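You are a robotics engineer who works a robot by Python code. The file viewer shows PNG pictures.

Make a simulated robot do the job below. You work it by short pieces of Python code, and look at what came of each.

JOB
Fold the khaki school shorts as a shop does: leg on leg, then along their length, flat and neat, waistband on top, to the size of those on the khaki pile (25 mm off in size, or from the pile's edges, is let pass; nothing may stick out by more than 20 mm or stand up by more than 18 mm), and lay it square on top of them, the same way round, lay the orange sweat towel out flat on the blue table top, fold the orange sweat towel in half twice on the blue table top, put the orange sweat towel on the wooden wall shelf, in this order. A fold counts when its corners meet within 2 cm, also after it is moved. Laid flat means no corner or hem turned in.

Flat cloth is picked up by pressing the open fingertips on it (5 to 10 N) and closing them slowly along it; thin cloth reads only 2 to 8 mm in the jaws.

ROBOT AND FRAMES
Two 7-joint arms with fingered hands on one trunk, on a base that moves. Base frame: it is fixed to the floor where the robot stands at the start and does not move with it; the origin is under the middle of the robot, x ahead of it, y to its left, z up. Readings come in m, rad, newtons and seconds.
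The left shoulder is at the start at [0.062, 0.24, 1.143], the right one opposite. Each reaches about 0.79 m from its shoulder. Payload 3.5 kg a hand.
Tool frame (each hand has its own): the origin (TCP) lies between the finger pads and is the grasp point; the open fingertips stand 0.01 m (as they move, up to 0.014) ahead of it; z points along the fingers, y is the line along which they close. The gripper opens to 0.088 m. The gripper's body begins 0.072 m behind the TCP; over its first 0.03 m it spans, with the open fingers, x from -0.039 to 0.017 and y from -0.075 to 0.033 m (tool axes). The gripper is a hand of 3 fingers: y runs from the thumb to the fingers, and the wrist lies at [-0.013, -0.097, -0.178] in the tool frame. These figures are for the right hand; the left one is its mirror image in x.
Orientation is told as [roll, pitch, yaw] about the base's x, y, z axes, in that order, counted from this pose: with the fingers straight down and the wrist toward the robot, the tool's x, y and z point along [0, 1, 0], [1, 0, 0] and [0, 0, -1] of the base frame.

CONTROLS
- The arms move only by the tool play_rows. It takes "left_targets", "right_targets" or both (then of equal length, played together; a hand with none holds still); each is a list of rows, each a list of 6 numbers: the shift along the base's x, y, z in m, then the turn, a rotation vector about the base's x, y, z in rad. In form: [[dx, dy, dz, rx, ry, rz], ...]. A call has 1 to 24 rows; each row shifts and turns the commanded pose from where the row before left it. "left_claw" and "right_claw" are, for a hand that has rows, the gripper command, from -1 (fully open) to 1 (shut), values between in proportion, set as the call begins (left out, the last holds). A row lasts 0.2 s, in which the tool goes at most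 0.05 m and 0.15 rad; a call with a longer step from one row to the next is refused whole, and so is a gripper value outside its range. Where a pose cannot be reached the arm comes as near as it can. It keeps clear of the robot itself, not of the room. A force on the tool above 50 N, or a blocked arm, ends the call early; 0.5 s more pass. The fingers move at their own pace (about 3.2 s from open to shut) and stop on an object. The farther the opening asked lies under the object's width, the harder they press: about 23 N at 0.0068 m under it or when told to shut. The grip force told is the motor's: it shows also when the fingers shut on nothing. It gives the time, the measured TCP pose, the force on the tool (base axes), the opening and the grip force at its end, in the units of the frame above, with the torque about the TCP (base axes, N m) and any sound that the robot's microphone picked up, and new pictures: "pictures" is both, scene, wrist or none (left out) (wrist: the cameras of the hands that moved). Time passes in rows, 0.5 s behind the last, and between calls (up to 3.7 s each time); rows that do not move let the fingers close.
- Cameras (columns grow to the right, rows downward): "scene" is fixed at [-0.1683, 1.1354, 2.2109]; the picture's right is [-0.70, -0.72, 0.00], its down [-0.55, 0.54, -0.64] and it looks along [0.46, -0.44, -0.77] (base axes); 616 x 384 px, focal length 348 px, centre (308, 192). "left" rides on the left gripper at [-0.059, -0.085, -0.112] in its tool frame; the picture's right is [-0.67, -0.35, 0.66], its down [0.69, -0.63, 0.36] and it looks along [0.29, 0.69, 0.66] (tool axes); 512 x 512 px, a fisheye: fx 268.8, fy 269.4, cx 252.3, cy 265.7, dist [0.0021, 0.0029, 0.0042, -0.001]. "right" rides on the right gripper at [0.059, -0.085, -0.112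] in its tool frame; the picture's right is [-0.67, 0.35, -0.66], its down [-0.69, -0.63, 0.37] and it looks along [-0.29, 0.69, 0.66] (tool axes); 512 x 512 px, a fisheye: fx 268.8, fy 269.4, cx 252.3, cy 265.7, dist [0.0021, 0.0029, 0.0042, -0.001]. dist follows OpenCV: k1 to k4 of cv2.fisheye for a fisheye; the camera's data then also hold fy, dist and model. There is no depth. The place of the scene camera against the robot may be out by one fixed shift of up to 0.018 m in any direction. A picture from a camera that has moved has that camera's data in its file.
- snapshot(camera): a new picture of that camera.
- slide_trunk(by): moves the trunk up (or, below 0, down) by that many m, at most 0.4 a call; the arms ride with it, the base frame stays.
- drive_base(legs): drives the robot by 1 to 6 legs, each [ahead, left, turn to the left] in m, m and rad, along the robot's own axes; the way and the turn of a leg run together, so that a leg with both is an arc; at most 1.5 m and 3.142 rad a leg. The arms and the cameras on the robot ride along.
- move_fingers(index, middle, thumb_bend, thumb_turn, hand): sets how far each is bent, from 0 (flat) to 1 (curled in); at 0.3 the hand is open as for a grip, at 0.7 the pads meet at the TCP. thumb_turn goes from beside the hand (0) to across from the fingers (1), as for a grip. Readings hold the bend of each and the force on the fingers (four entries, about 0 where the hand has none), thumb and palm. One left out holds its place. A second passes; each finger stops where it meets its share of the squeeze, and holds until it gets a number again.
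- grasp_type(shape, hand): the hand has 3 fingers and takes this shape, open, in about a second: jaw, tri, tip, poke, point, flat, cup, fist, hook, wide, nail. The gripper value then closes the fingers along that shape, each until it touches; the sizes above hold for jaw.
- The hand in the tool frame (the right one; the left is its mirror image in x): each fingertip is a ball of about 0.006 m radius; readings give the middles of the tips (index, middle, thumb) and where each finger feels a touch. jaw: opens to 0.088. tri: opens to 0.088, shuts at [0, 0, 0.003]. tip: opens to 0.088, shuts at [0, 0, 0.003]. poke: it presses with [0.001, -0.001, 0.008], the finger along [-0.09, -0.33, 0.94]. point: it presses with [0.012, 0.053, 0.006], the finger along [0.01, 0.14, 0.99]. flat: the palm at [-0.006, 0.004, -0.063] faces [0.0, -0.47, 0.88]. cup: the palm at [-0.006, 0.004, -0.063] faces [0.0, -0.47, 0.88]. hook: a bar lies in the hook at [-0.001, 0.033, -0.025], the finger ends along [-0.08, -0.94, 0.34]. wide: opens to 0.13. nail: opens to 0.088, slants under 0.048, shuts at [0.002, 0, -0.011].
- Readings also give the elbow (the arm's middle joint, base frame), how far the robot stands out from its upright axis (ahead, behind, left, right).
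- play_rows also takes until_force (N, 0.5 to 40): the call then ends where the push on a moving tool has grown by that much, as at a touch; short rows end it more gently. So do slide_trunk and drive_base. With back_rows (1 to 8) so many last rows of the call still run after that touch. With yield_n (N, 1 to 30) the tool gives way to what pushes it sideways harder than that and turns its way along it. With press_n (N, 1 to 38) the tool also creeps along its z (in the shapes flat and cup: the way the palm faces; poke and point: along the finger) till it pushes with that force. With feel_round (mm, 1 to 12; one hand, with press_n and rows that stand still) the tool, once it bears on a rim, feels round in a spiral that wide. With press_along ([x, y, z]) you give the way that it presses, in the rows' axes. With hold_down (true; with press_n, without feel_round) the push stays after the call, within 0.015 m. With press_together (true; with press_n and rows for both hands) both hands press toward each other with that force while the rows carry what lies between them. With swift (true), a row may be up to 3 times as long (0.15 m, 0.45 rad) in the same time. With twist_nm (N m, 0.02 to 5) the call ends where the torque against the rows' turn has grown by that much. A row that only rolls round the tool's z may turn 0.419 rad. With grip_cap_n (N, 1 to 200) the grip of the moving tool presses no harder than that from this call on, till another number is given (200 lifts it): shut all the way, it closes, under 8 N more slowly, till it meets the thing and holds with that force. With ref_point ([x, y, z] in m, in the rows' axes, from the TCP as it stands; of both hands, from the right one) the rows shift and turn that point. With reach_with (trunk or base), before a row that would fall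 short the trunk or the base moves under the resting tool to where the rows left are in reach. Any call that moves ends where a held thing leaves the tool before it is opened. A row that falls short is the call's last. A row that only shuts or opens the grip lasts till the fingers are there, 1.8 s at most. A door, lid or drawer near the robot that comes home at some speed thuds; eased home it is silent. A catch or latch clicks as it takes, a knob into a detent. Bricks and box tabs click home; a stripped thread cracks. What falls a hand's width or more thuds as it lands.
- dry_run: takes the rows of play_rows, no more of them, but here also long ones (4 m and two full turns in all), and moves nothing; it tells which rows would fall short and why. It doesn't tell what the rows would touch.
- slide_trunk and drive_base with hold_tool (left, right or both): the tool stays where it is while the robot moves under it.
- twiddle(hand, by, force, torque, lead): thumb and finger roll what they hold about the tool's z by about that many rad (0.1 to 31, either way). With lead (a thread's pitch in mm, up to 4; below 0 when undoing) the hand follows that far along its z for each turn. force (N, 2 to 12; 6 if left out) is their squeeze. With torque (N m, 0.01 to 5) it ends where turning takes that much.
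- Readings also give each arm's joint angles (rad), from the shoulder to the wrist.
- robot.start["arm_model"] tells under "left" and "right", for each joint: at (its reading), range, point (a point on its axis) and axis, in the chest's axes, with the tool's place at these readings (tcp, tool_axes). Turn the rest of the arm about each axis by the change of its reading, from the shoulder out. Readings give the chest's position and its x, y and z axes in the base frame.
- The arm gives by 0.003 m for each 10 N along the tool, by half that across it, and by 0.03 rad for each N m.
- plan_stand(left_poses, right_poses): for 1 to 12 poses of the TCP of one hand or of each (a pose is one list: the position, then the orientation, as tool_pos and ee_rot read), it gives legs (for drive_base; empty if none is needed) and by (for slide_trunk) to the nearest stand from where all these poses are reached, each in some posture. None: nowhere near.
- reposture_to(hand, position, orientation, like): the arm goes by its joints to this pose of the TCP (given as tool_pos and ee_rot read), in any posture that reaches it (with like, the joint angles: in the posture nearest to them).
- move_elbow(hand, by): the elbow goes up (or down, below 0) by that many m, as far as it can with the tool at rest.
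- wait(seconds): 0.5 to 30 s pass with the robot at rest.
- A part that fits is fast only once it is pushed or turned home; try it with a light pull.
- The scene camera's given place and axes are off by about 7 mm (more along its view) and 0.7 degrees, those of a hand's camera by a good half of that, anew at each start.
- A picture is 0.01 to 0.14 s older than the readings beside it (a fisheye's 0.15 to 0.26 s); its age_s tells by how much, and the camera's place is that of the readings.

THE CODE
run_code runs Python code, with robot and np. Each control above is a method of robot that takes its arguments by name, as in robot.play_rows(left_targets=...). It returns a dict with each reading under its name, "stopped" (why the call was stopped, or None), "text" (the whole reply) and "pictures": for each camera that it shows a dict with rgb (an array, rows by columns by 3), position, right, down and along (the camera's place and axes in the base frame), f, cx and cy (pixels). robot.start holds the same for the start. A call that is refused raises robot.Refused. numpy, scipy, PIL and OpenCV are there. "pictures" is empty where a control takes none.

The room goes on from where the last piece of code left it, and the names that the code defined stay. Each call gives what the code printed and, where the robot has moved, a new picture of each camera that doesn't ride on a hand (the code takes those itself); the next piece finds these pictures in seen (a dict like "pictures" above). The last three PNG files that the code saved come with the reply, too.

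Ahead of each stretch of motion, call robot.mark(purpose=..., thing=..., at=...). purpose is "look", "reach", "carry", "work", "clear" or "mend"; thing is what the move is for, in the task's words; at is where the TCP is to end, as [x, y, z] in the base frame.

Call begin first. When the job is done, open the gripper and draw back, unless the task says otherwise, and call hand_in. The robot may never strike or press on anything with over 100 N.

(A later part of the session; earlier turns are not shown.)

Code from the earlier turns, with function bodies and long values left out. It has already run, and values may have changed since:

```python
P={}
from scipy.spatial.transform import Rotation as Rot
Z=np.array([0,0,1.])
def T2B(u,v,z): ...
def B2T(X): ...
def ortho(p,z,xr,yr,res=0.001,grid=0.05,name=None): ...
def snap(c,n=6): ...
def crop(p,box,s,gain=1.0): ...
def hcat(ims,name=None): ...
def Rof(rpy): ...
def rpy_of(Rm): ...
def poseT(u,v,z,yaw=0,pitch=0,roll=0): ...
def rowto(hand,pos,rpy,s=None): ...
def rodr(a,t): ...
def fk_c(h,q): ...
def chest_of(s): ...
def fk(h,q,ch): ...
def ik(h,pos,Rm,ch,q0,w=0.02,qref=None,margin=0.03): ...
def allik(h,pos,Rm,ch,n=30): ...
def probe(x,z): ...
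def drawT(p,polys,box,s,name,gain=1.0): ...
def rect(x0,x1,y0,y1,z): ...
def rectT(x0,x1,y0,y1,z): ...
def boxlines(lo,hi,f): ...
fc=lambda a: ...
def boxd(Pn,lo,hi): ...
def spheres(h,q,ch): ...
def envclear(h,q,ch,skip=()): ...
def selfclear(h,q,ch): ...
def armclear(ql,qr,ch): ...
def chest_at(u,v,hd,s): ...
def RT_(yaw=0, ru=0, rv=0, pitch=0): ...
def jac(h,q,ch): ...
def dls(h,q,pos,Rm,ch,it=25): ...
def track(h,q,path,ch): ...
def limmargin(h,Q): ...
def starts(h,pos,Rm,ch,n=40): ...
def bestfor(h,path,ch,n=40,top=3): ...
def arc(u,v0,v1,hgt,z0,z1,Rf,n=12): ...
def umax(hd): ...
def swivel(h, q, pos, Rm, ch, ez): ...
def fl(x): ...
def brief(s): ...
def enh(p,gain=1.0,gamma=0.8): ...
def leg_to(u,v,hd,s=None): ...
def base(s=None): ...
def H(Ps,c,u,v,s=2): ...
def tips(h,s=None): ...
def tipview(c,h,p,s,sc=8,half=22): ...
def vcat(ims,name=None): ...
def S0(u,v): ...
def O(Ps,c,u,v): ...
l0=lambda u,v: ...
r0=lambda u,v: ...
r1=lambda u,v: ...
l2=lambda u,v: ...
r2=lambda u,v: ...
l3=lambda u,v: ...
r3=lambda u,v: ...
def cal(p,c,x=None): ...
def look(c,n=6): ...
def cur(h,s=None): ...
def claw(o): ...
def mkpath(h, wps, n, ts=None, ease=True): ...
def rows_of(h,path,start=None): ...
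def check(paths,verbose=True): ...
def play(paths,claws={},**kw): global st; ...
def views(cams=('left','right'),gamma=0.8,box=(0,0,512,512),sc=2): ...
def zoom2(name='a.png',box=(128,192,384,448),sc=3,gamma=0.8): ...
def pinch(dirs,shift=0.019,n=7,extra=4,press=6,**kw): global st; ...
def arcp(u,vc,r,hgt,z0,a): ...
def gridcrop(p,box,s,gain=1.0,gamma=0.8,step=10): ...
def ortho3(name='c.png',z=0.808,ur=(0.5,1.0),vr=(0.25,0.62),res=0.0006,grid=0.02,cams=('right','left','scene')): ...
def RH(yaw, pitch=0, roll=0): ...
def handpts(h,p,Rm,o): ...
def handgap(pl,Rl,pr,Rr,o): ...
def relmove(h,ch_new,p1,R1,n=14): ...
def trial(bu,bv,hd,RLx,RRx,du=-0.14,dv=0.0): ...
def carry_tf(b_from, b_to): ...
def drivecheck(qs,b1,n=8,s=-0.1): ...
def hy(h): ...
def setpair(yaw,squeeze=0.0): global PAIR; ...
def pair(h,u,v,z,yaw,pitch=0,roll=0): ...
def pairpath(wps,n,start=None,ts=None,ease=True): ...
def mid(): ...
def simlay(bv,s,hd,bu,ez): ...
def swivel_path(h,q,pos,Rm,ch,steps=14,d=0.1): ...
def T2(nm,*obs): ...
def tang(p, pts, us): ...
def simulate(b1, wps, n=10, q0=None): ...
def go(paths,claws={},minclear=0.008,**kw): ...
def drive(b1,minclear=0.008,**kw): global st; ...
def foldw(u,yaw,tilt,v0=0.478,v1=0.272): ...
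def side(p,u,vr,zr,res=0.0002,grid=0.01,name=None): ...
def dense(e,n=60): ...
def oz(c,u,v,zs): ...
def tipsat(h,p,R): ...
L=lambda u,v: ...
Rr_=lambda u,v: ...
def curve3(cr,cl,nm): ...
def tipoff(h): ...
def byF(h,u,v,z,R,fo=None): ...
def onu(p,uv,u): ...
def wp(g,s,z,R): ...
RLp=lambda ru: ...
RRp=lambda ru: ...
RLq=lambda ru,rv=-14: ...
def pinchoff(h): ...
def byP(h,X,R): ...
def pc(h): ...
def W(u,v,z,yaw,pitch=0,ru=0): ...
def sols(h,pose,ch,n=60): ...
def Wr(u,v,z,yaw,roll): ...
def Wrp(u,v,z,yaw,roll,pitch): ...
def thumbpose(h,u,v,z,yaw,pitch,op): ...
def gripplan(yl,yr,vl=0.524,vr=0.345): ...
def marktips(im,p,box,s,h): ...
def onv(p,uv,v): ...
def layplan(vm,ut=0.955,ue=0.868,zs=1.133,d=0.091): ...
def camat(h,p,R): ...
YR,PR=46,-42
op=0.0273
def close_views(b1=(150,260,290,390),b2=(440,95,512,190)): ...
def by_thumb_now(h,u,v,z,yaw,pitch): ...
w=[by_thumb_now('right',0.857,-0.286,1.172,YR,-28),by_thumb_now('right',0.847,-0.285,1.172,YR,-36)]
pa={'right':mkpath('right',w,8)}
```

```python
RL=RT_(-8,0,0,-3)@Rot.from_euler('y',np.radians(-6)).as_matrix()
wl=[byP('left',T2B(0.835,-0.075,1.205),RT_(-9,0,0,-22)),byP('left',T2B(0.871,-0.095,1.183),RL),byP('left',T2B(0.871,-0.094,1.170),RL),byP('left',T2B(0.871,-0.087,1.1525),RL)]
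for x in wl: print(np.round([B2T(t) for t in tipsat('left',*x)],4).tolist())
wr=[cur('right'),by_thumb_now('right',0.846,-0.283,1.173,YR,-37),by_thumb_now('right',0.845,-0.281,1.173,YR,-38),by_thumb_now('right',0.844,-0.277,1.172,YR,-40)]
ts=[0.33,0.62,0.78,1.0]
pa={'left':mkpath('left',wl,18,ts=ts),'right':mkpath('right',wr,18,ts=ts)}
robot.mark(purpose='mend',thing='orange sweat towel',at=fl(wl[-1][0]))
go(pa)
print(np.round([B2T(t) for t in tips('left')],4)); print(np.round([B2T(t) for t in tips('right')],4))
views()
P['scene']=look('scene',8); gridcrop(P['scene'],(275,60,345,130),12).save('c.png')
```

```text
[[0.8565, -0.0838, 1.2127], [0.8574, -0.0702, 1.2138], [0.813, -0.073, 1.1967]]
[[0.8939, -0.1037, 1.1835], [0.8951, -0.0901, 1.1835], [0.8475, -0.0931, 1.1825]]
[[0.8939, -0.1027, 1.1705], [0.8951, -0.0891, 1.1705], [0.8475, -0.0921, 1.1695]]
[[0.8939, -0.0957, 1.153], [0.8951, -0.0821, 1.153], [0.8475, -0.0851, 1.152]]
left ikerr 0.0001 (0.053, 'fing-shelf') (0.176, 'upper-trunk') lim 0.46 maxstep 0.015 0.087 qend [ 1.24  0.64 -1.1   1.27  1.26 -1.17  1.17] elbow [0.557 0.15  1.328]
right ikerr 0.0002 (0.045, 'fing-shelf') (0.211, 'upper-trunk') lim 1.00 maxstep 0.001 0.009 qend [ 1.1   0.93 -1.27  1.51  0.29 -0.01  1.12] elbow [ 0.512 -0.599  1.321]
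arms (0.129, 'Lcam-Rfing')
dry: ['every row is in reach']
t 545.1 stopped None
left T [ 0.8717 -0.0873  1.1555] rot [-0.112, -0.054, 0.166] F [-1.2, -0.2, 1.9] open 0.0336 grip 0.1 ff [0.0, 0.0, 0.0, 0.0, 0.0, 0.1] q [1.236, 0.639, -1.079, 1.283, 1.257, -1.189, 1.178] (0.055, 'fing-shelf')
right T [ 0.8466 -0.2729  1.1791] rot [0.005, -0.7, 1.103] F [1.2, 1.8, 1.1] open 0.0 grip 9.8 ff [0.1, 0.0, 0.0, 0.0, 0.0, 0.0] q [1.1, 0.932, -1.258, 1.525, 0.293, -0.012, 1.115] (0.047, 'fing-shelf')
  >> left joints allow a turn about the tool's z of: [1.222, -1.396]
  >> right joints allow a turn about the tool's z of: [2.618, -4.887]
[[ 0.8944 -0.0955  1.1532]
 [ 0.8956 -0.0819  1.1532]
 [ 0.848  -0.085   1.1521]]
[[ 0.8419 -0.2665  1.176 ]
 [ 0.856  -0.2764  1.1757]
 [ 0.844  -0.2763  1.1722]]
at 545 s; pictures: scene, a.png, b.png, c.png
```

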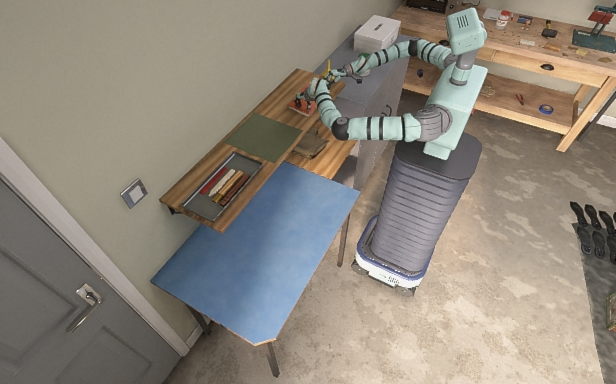

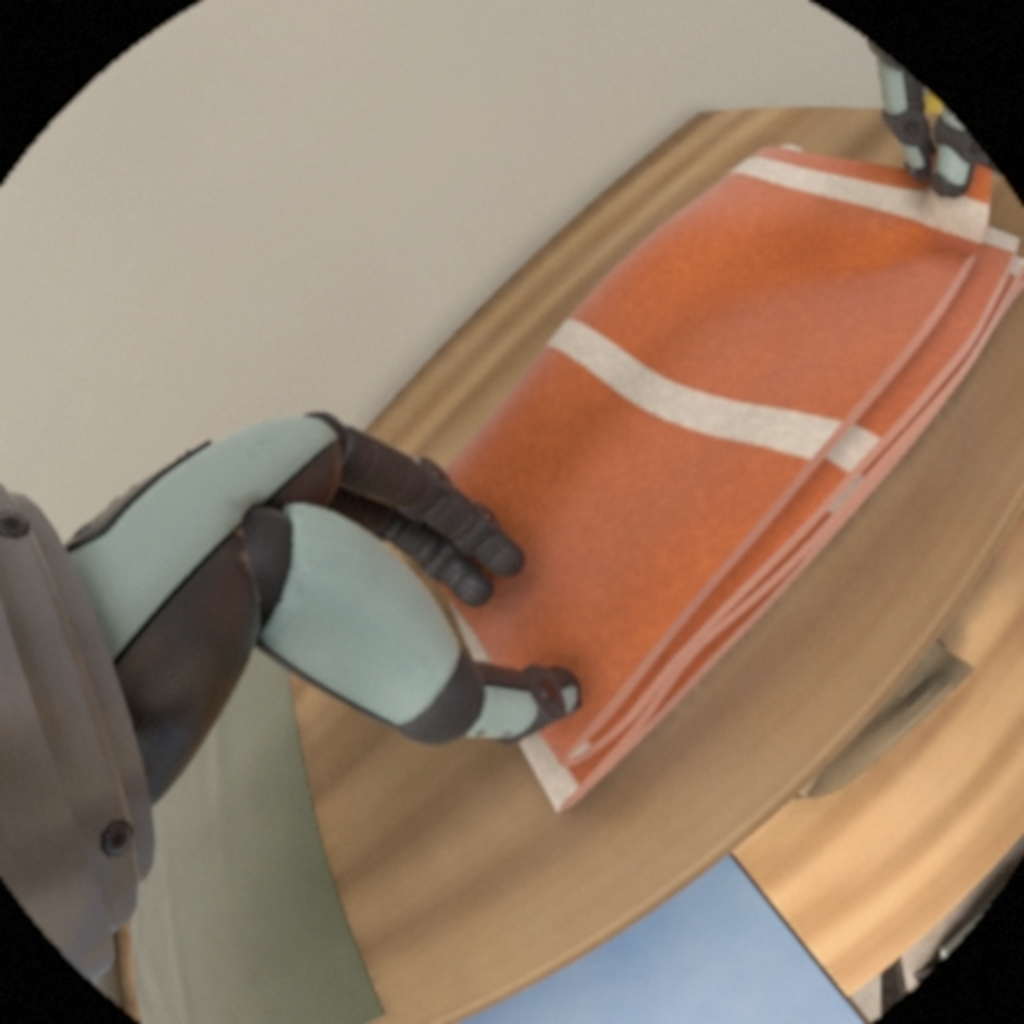

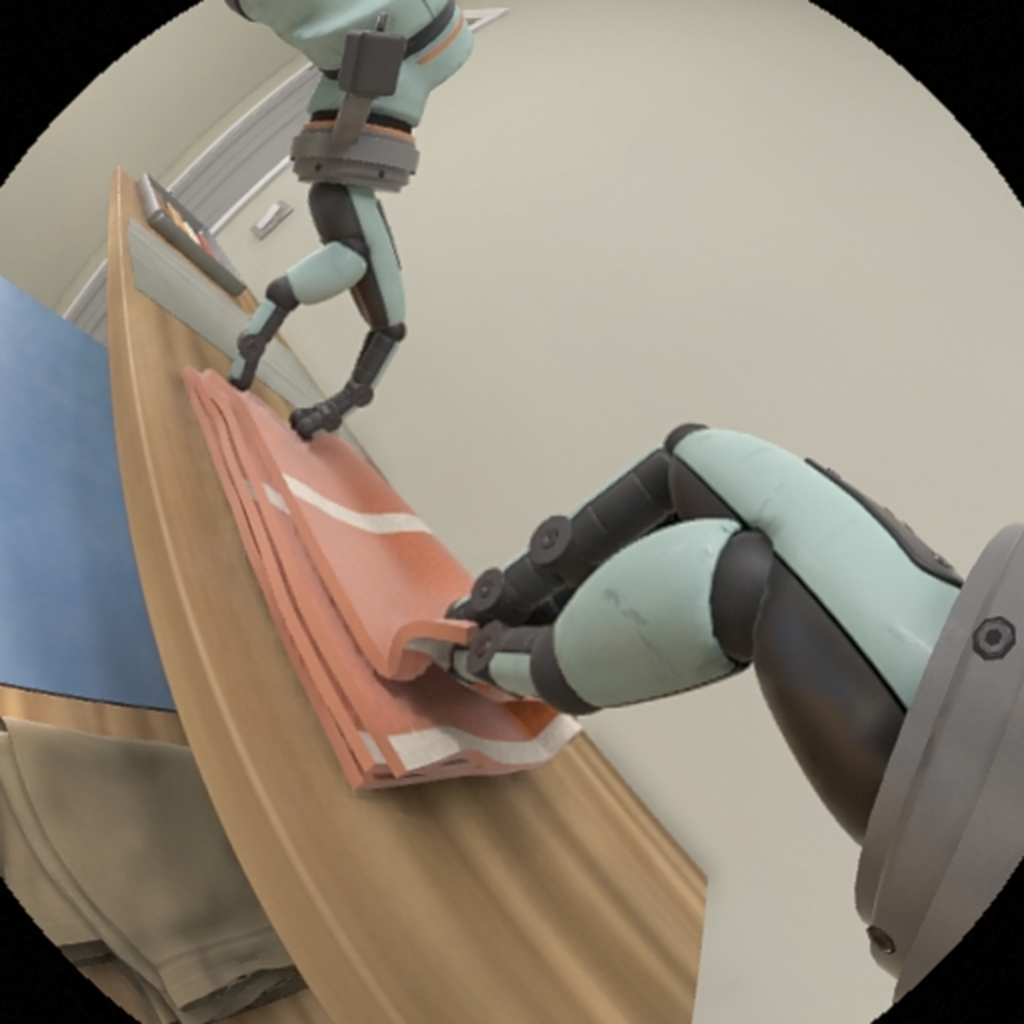

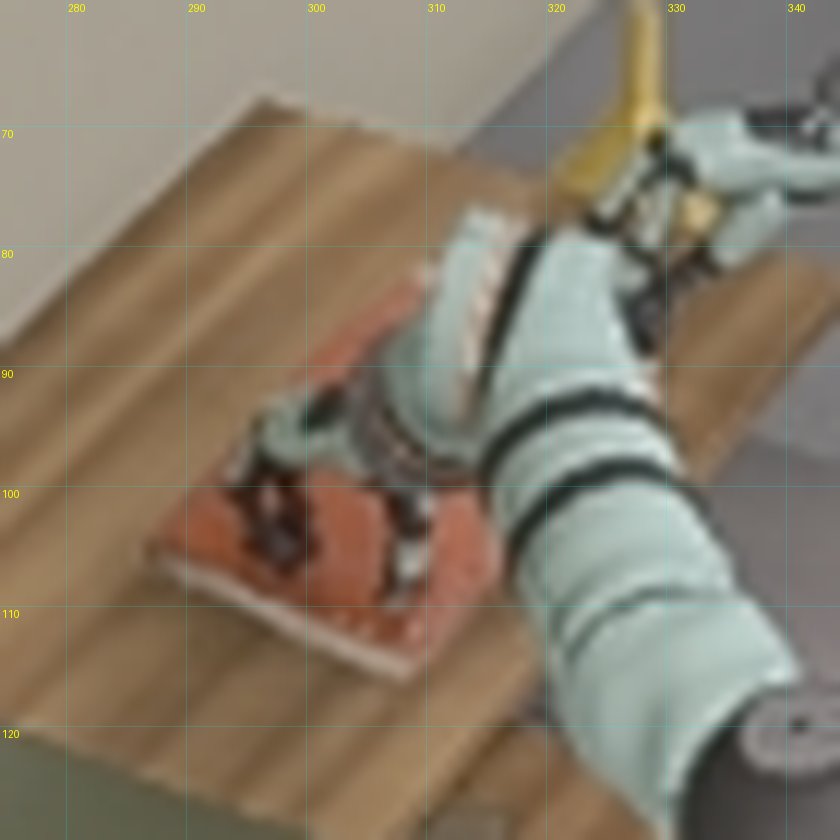

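```python
P['right']=look('right',8); P['left']=look('left',8)
hcat([gridcrop(P['right'],(80,170,190,280),8),gridcrop(P['left'],(380,185,460,265),11)],'a.png')
hcat([gridcrop(P['right'],(160,290,300,410),7),gridcrop(P['left'],(440,65,512,160),9)],'b.png')
hcat([ortho(enh(P['left']),1.150,(0.80,0.98),(-0.32,-0.04),res=0.0003,grid=0.01),gridcrop(P['left'],(255,345,325,415),9)],'c.png')
```

```text
at 545 s; pictures: a.png, b.png, c.png
```

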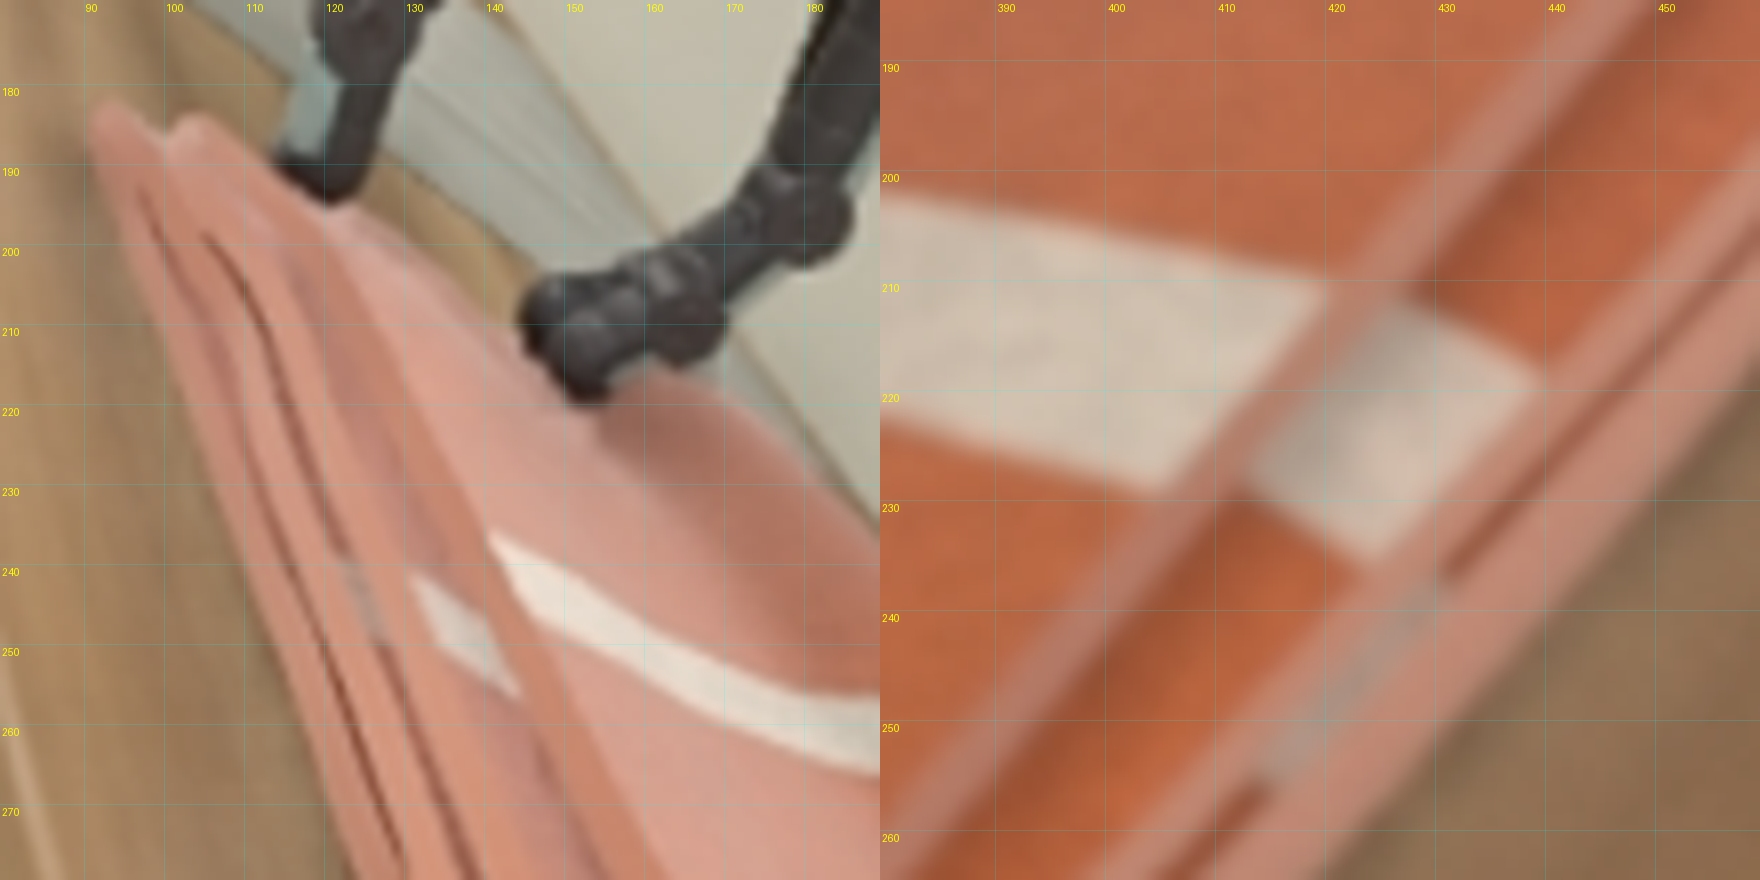

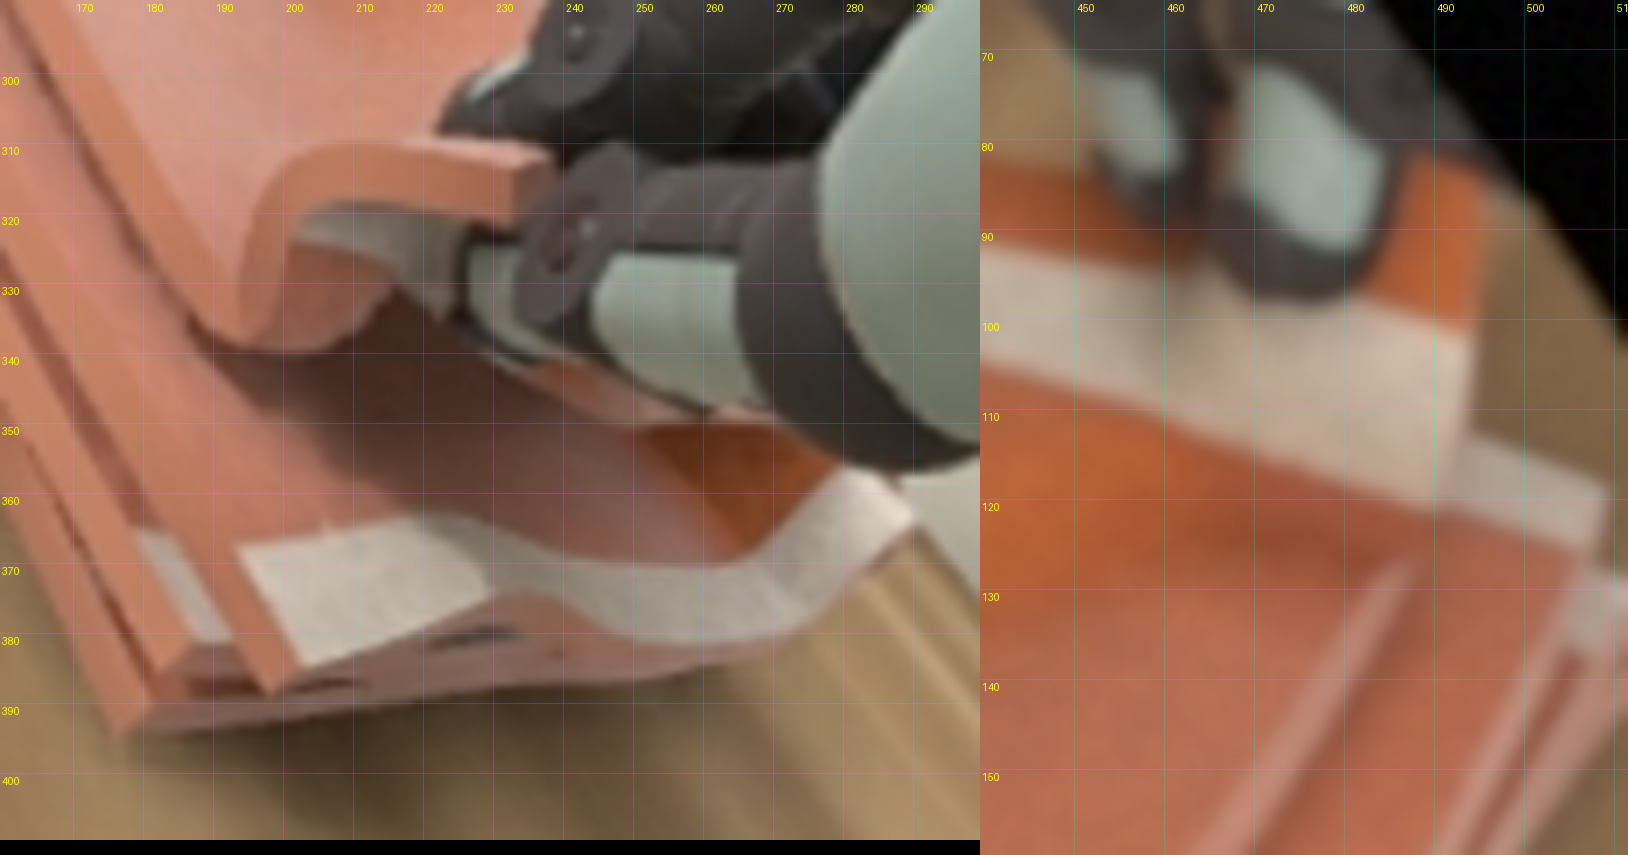

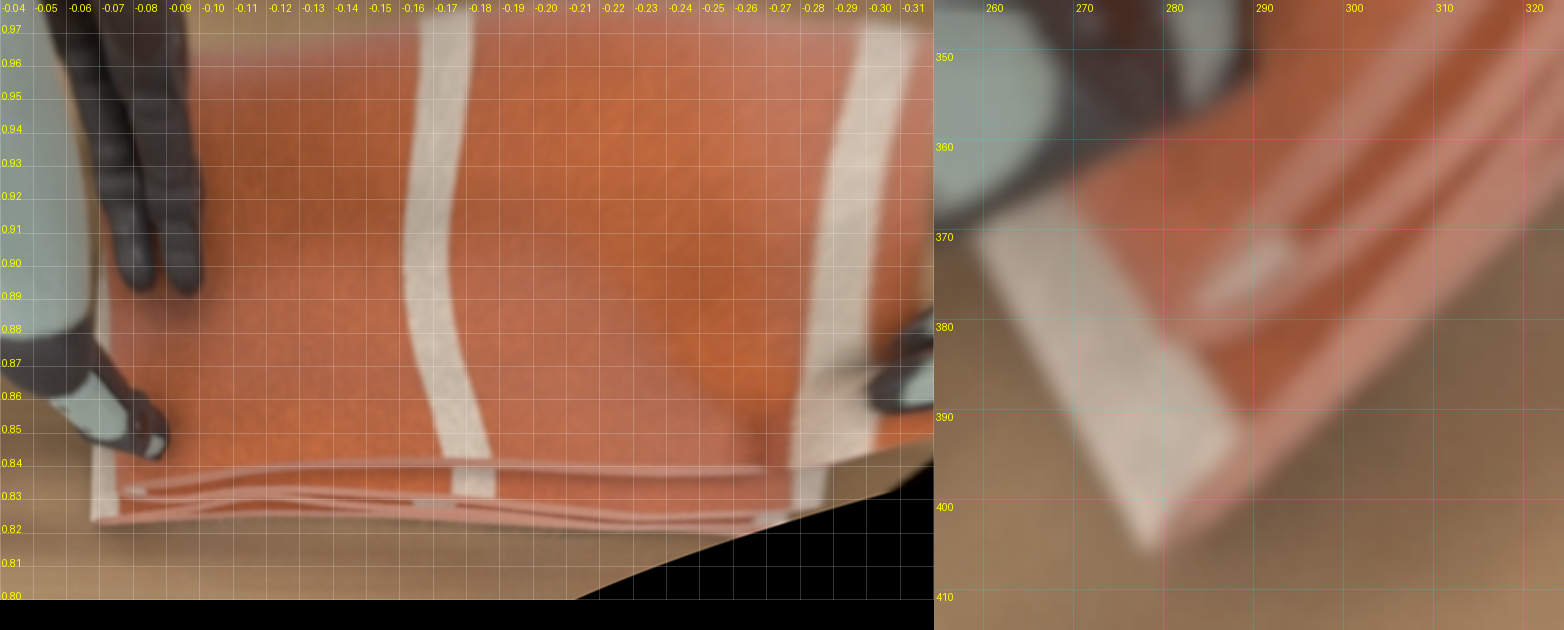

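```python
T2('inner tip at hem',Rr_(288,362),L(395,74))
wr=[by_thumb_now('right',0.838,-0.281,1.168,YR,-46),by_thumb_now('right',0.834,-0.284,1.158,YR,-52)]
pa={'right':mkpath('right',wr,7)}
go(pa)
print(np.round([B2T(t) for t in tips('left')],4)); print(np.round([B2T(t) for t in tips('right')],4))
P['right']=look('right',8); P['left']=look('left',8)
crop(enh(P['right']),(60,130,330,400),4).save('a.png')
hcat([gridcrop(P['right'],(160,280,300,400),7),gridcrop(P['left'],(440,65,512,160),9)],'b.png')
ortho(enh(P['left']),1.150,(0.80,0.98),(-0.32,-0.04),res=0.0003,grid=0.01).save('c.png')
```

```text
inner tip at hem [ 0.927 -0.295  1.166] [0.0001 0.0001]
right ikerr 0.0000 (0.019, 'fing-shelf') (0.2, 'upper-trunk') lim 0.98 maxstep 0.004 0.039 qend [ 0.76  0.82 -0.89  1.5   0.12  0.13  0.91] elbow [ 0.474 -0.6    1.236]
arms (0.13, 'Lcam-Rfing')
dry: ['every row is in reach']
t 547.0 stopped None
left T [ 0.8713 -0.087   1.1553] rot [-0.112, -0.054, 0.166] F [-0.7, -0.4, 1.9] open 0.0336 grip 0.1 ff [0.1, 0.0, 0.0, 0.0, 0.1, 0.0] q [1.234, 0.641, -1.079, 1.285, 1.257, -1.189, 1.178] (0.055, 'fing-shelf')
right T [ 0.8358 -0.282   1.1651] rot [-0.004, -0.908, 1.112] F [-0.3, 3.3, 0.9] open 0.0 grip 9.8 ff [0.0, 0.1, 0.0, 0.0, 0.0, 0.0] q [0.761, 0.824, -0.895, 1.51, 0.126, 0.134, 0.904] (0.02, 'fing-shelf')
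  >> right joints allow a turn about the tool's z of: [1.745, -4.538]
[[ 0.8941 -0.0953  1.153 ]
 [ 0.8953 -0.0817  1.153 ]
 [ 0.8478 -0.0834  1.1518]]
[[ 0.8315 -0.2752  1.1623]
 [ 0.8456 -0.285   1.1627]
 [ 0.8343 -0.2843  1.1575]]
at 547 s; pictures: scene, a.png, b.png, c.png
```

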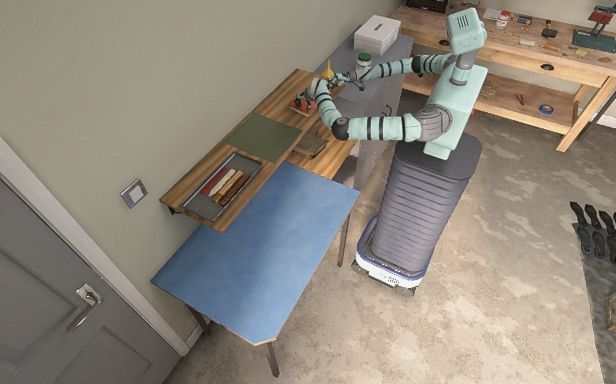

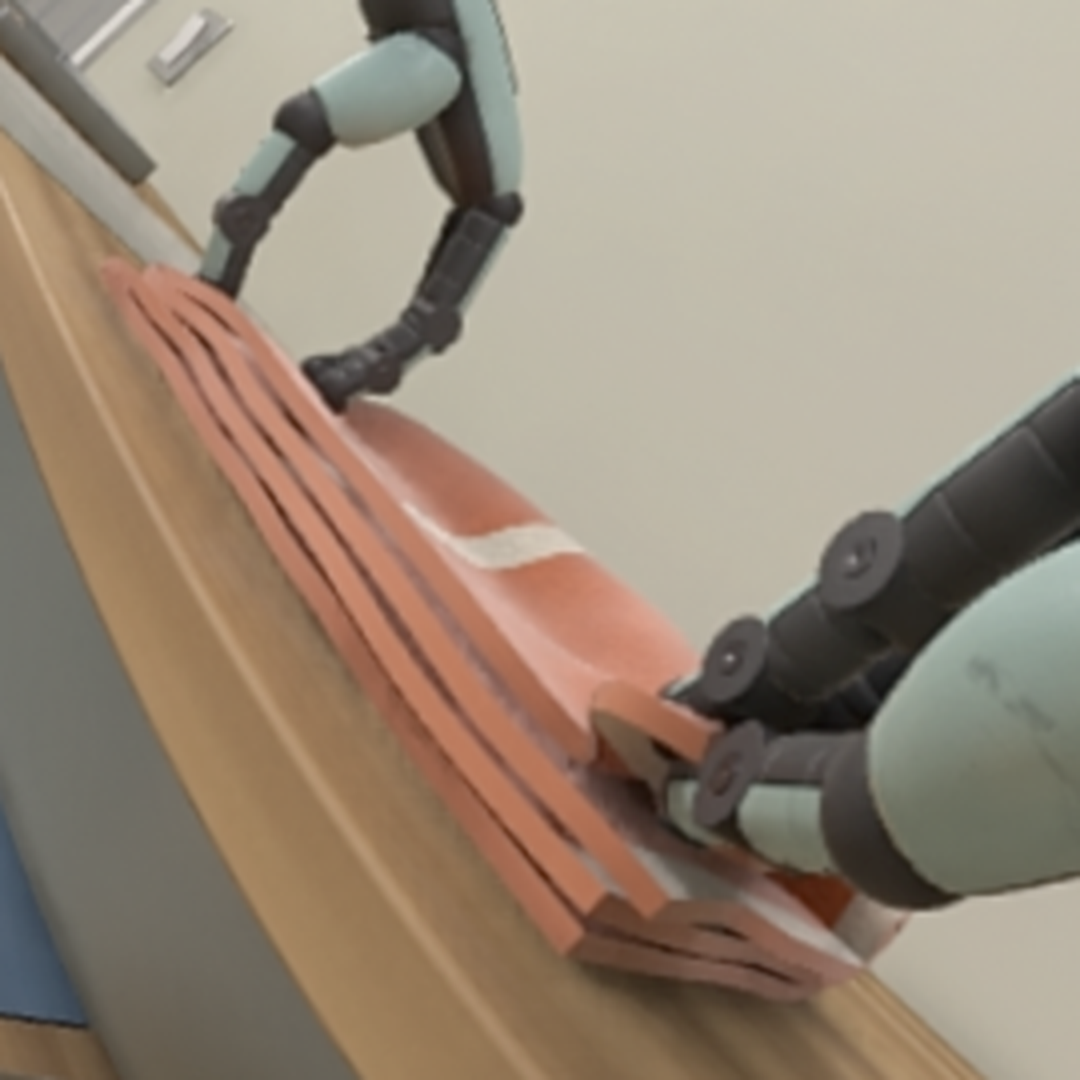

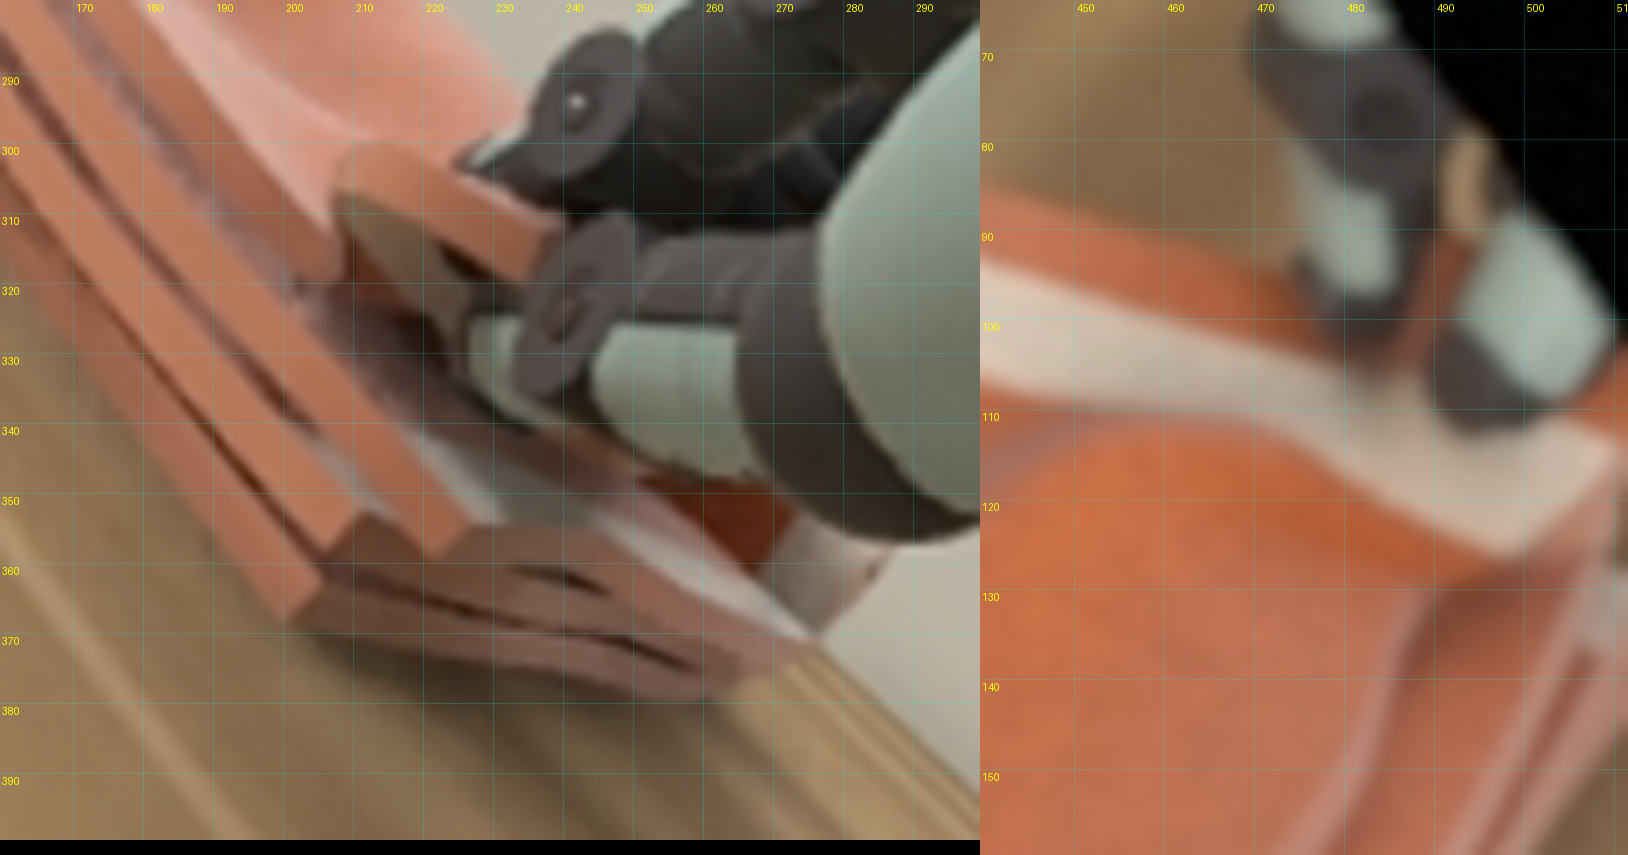

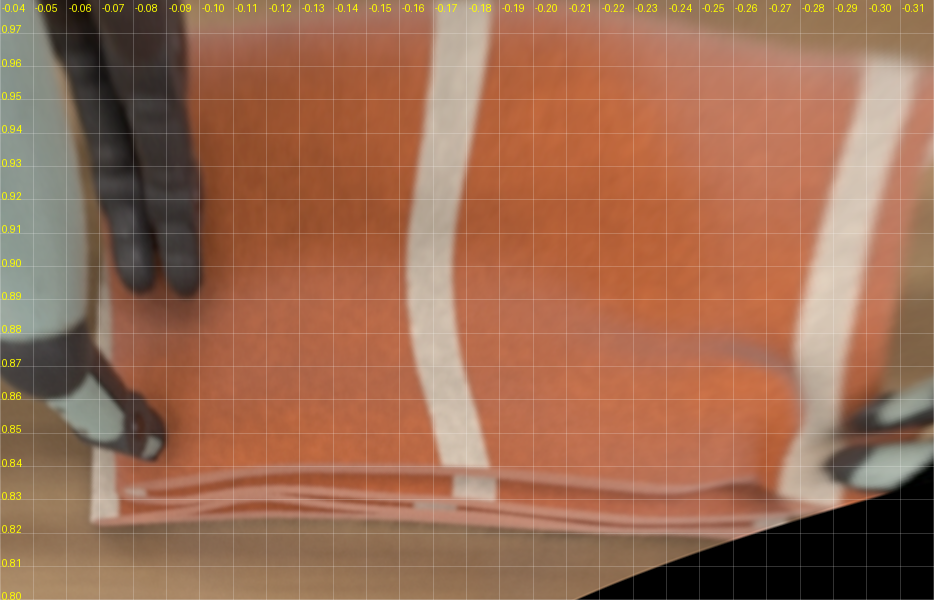

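```python
wr=[by_thumb_now('right',0.8415,-0.2865,1.157,YR,-52)]
pa={'right':mkpath('right',wr,6)}
if go(pa):
    P['right']=look('right',4); P['left']=look('left',4)
    hcat([crop(enh(P['right']),(100,230,320,400),4),ortho(enh(P['left']),1.150,(0.80,0.98),(-0.32,-0.14),res=0.0003,grid=0.01)],'c.png')
    robot.mark(purpose='clear',thing='orange sweat towel',at=fl(T2B(0.80,-0.30,1.18)))
    w=[thumbpose('right',0.8405,-0.2875,1.156,YR,-52,0.022)]
    pa={'right':[cur('right')]*3+mkpath('right',w,4,ease=False)+w}
    go(pa,{'right':0.022})
print(np.round([B2T(t) for t in tips('left')],4)); print(np.round([B2T(t) for t in tips('right')],4))
P['right']=look('right',8); P['left']=look('left',8)
crop(enh(P['right']),(60,130,330,400),4).save('a.png')
ortho(enh(P['left']),1.150,(0.80,0.98),(-0.32,-0.04),res=0.0003,grid=0.01).save('b.png')
```

```text
right ikerr 0.0001 (0.018, 'fing-shelf') (0.199, 'upper-trunk') lim 1.02 maxstep 0.002 0.001 qend [ 0.78  0.81 -0.91  1.46  0.12  0.16  0.9 ] elbow [ 0.478 -0.597  1.239]
arms (0.144, 'Lcam-Rfing')
dry: ['every row is in reach']
t 548.4 stopped None
left T [ 0.8713 -0.0867  1.1552] rot [-0.112, -0.054, 0.166] F [-1.0, 0.1, 1.8] open 0.0339 grip 0.0 ff [0.0, 0.1, 0.0, 0.1, 0.0, 0.1] q [1.234, 0.641, -1.079, 1.285, 1.257, -1.189, 1.176] (0.054, 'fing-shelf')
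right T [ 0.8424 -0.2839  1.1651] rot [-0.002, -0.906, 1.11] F [-0.4, 2.7, 1.9] open 0.0 grip 10.5 ff [0.0, 0.0, 0.1, 0.1, 0.0, 0.0] q [0.78, 0.82, -0.908, 1.478, 0.124, 0.159, 0.906] (0.02, 'fing-shelf')
  >> right joints allow a turn about the tool's z of: [1.92, -4.538]
right ikerr 0.0001 (0.018, 'fing-shelf') (0.2, 'upper-trunk') lim 1.05 maxstep 0.002 0.001 qend [ 0.81  0.81 -0.92  1.46  0.13  0.15  0.92] elbow [ 0.483 -0.596  1.244]
arms (0.145, 'Lcam-Rfing')
dry: ['every row is in reach']
t 551.0 stopped None
left T [ 0.8713 -0.0867  1.1553] rot [-0.112, -0.054, 0.166] F [-1.0, 0.2, 1.9] open 0.0322 grip 0.0 ff [0.0, 0.0, 0.0, 0.1, 0.0, 0.0] q [1.234, 0.641, -1.079, 1.285, 1.257, -1.189, 1.178] (0.054, 'fing-shelf')
right T [ 0.8471 -0.2817  1.171 ] rot [0.011, -0.908, 1.094] F [0.9, 2.6, 0.8] open 0.0241 grip 0.0 ff [0.0, 0.0, 0.0, 0.1, 0.1, 0.1] q [0.799, 0.817, -0.913, 1.47, 0.134, 0.145, 0.92] (0.026, 'fing-shelf')
  >> right joints allow a turn about the tool's z of: [1.92, -4.538]
[[ 0.8941 -0.095   1.153 ]
 [ 0.8953 -0.0814  1.153 ]
 [ 0.8476 -0.0832  1.1506]]
[[ 0.8522 -0.2689  1.1833]
 [ 0.8621 -0.279   1.1822]
 [ 0.84   -0.2888  1.1554]]
at 551 s; pictures: scene, c.png, a.png, b.png
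```

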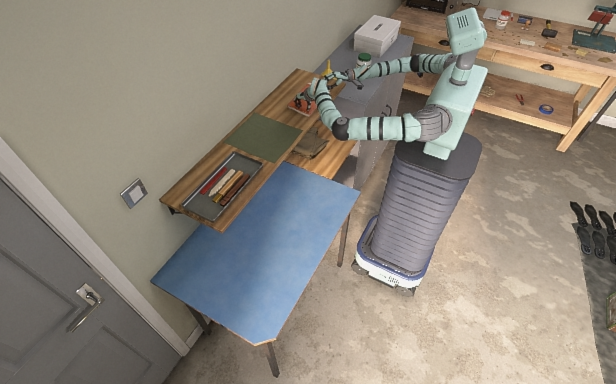

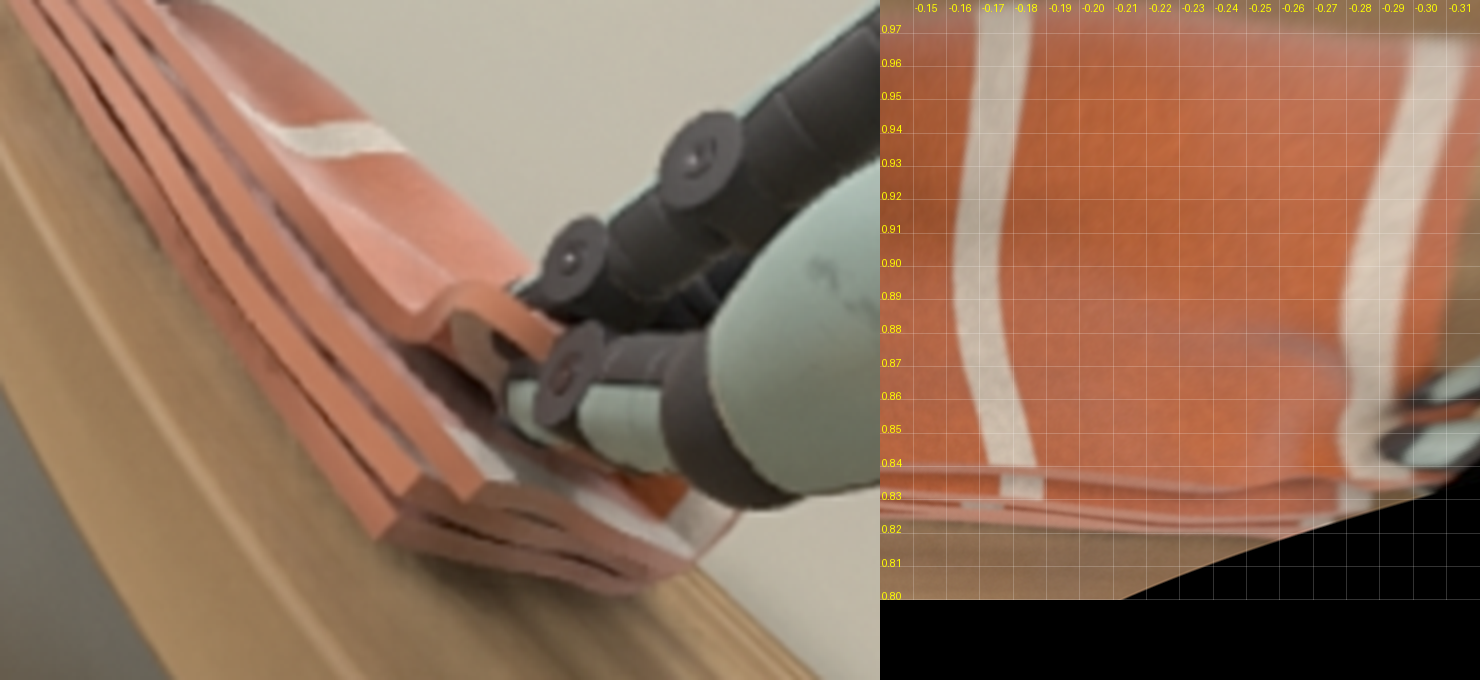

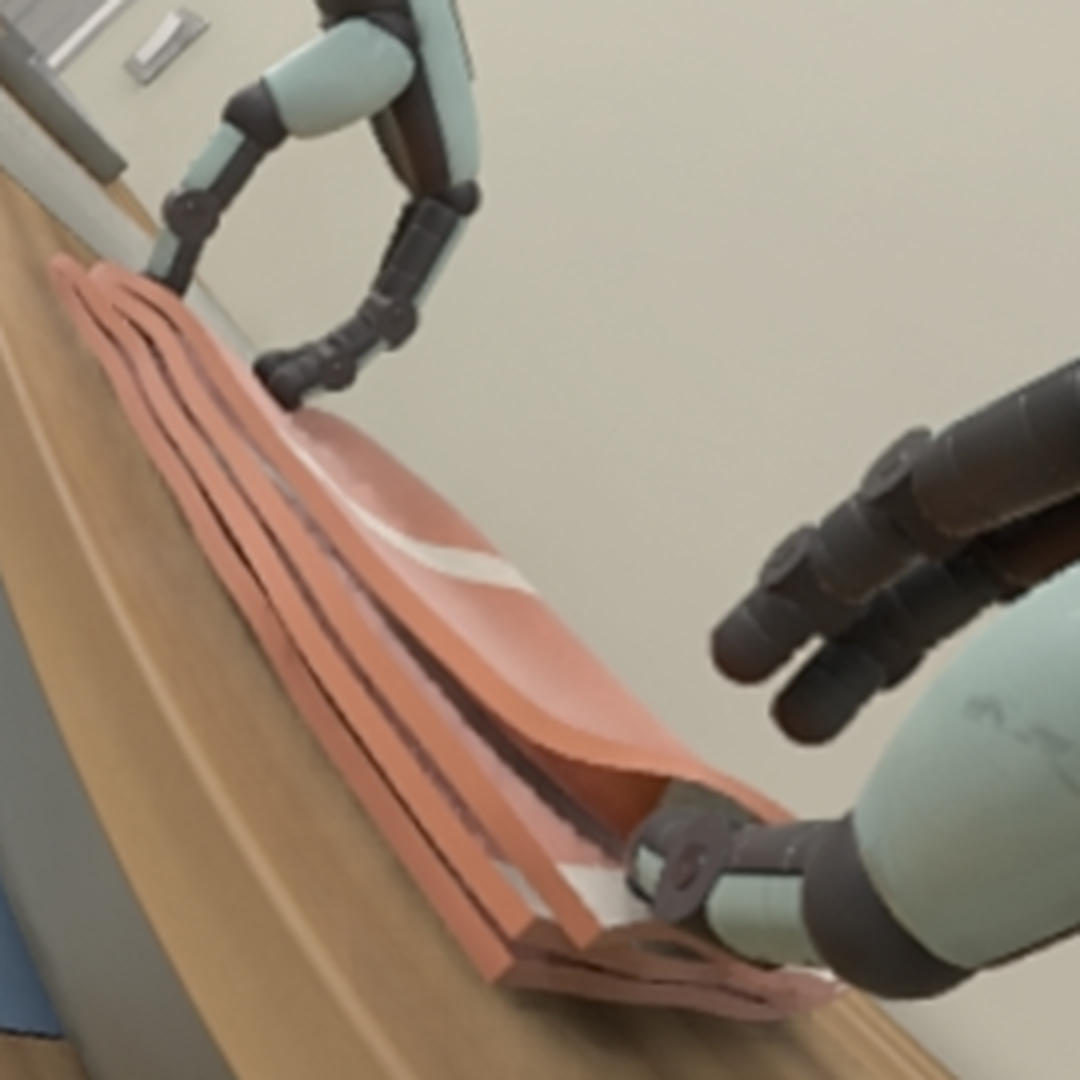

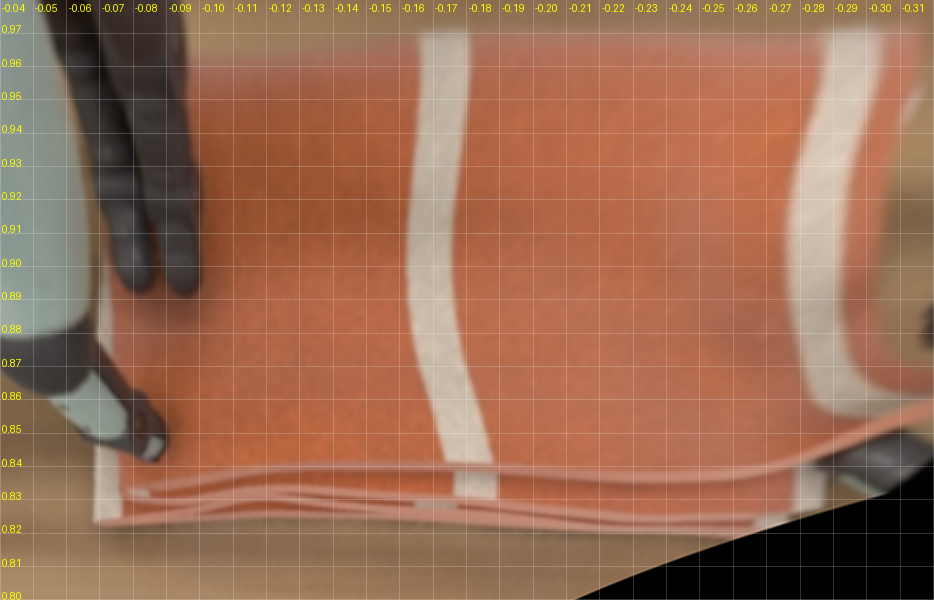

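```python
op=0.024
wr=[thumbpose('right',0.826,-0.291,1.1565,YR,-52,op),thumbpose('right',0.808,-0.298,1.160,YR-2,-50,op),thumbpose('right',0.798,-0.308,1.170,YR-6,-45,op),thumbpose('right',0.795,-0.318,1.180,YR-10,-40,op)]
p0,R0=cur('left')
wl=[(p0,R0),(p0+0.003*Z,R0),(p0+0.022*Z,R0),W(0.850,-0.125,1.205,-12,-10)]
ts=[0.28,0.52,0.74,1.0]
pa={'left':mkpath('left',wl,16,ts=ts),'right':mkpath('right',wr,16,ts=ts)}
robot.mark(purpose='clear',thing='orange sweat towel',at=fl(wr[-1][0]))
go(pa)
views()
ortho(enh(P['left']),1.148,(0.80,0.98),(-0.32,-0.04),res=0.0003,grid=0.01).save('c.png')
```

```text
left ikerr 0.0003 (0.051, 'fing-shelf') (0.177, 'upper-trunk') lim 0.98 maxstep 0.013 0.051 qend [ 1.26  0.66 -1.09  1.53  1.04 -1.32  1.58] elbow [0.557 0.155 1.335]
right ikerr 0.0003 (0.021, 'fing-shelf') (0.194, 'upper-trunk') lim 0.67 maxstep 0.007 0.049 qend [ 0.84  1.03 -0.96  1.84  0.39 -0.39  1.11] elbow [ 0.463 -0.64   1.289]
arms (0.126, 'Lcam-Rfing')
dry: ['every row is in reach']
t 554.7 stopped None
left T [ 0.8501 -0.1259  1.2052] rot [0.0, -0.171, 0.096] F [-1.2, 0.0, -0.1] open 0.0316 grip 0.1 ff [0.0, 0.0, 0.0, 0.1, 0.1, 0.0] q [1.318, 0.646, -1.117, 1.475, 1.154, -1.323, 1.353] (0.101, 'fing-shelf')
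right T [ 0.805  -0.3114  1.1939] rot [0.229, -0.614, 0.736] F [-1.0, 0.4, 1.7] open 0.0241 grip 0.1 ff [0.0, 0.0, 0.1, 0.0, 0.0, 0.1] q [0.908, 1.066, -1.023, 1.834, 0.524, -0.412, 1.251] (0.073, 'fing-shelf')
  >> left joints allow a turn about the tool's z of: [1.571, -1.745]
  >> right joints allow a turn about the tool's z of: [2.269, -5.061]
at 555 s; pictures: scene, a.png, b.png, c.png
```

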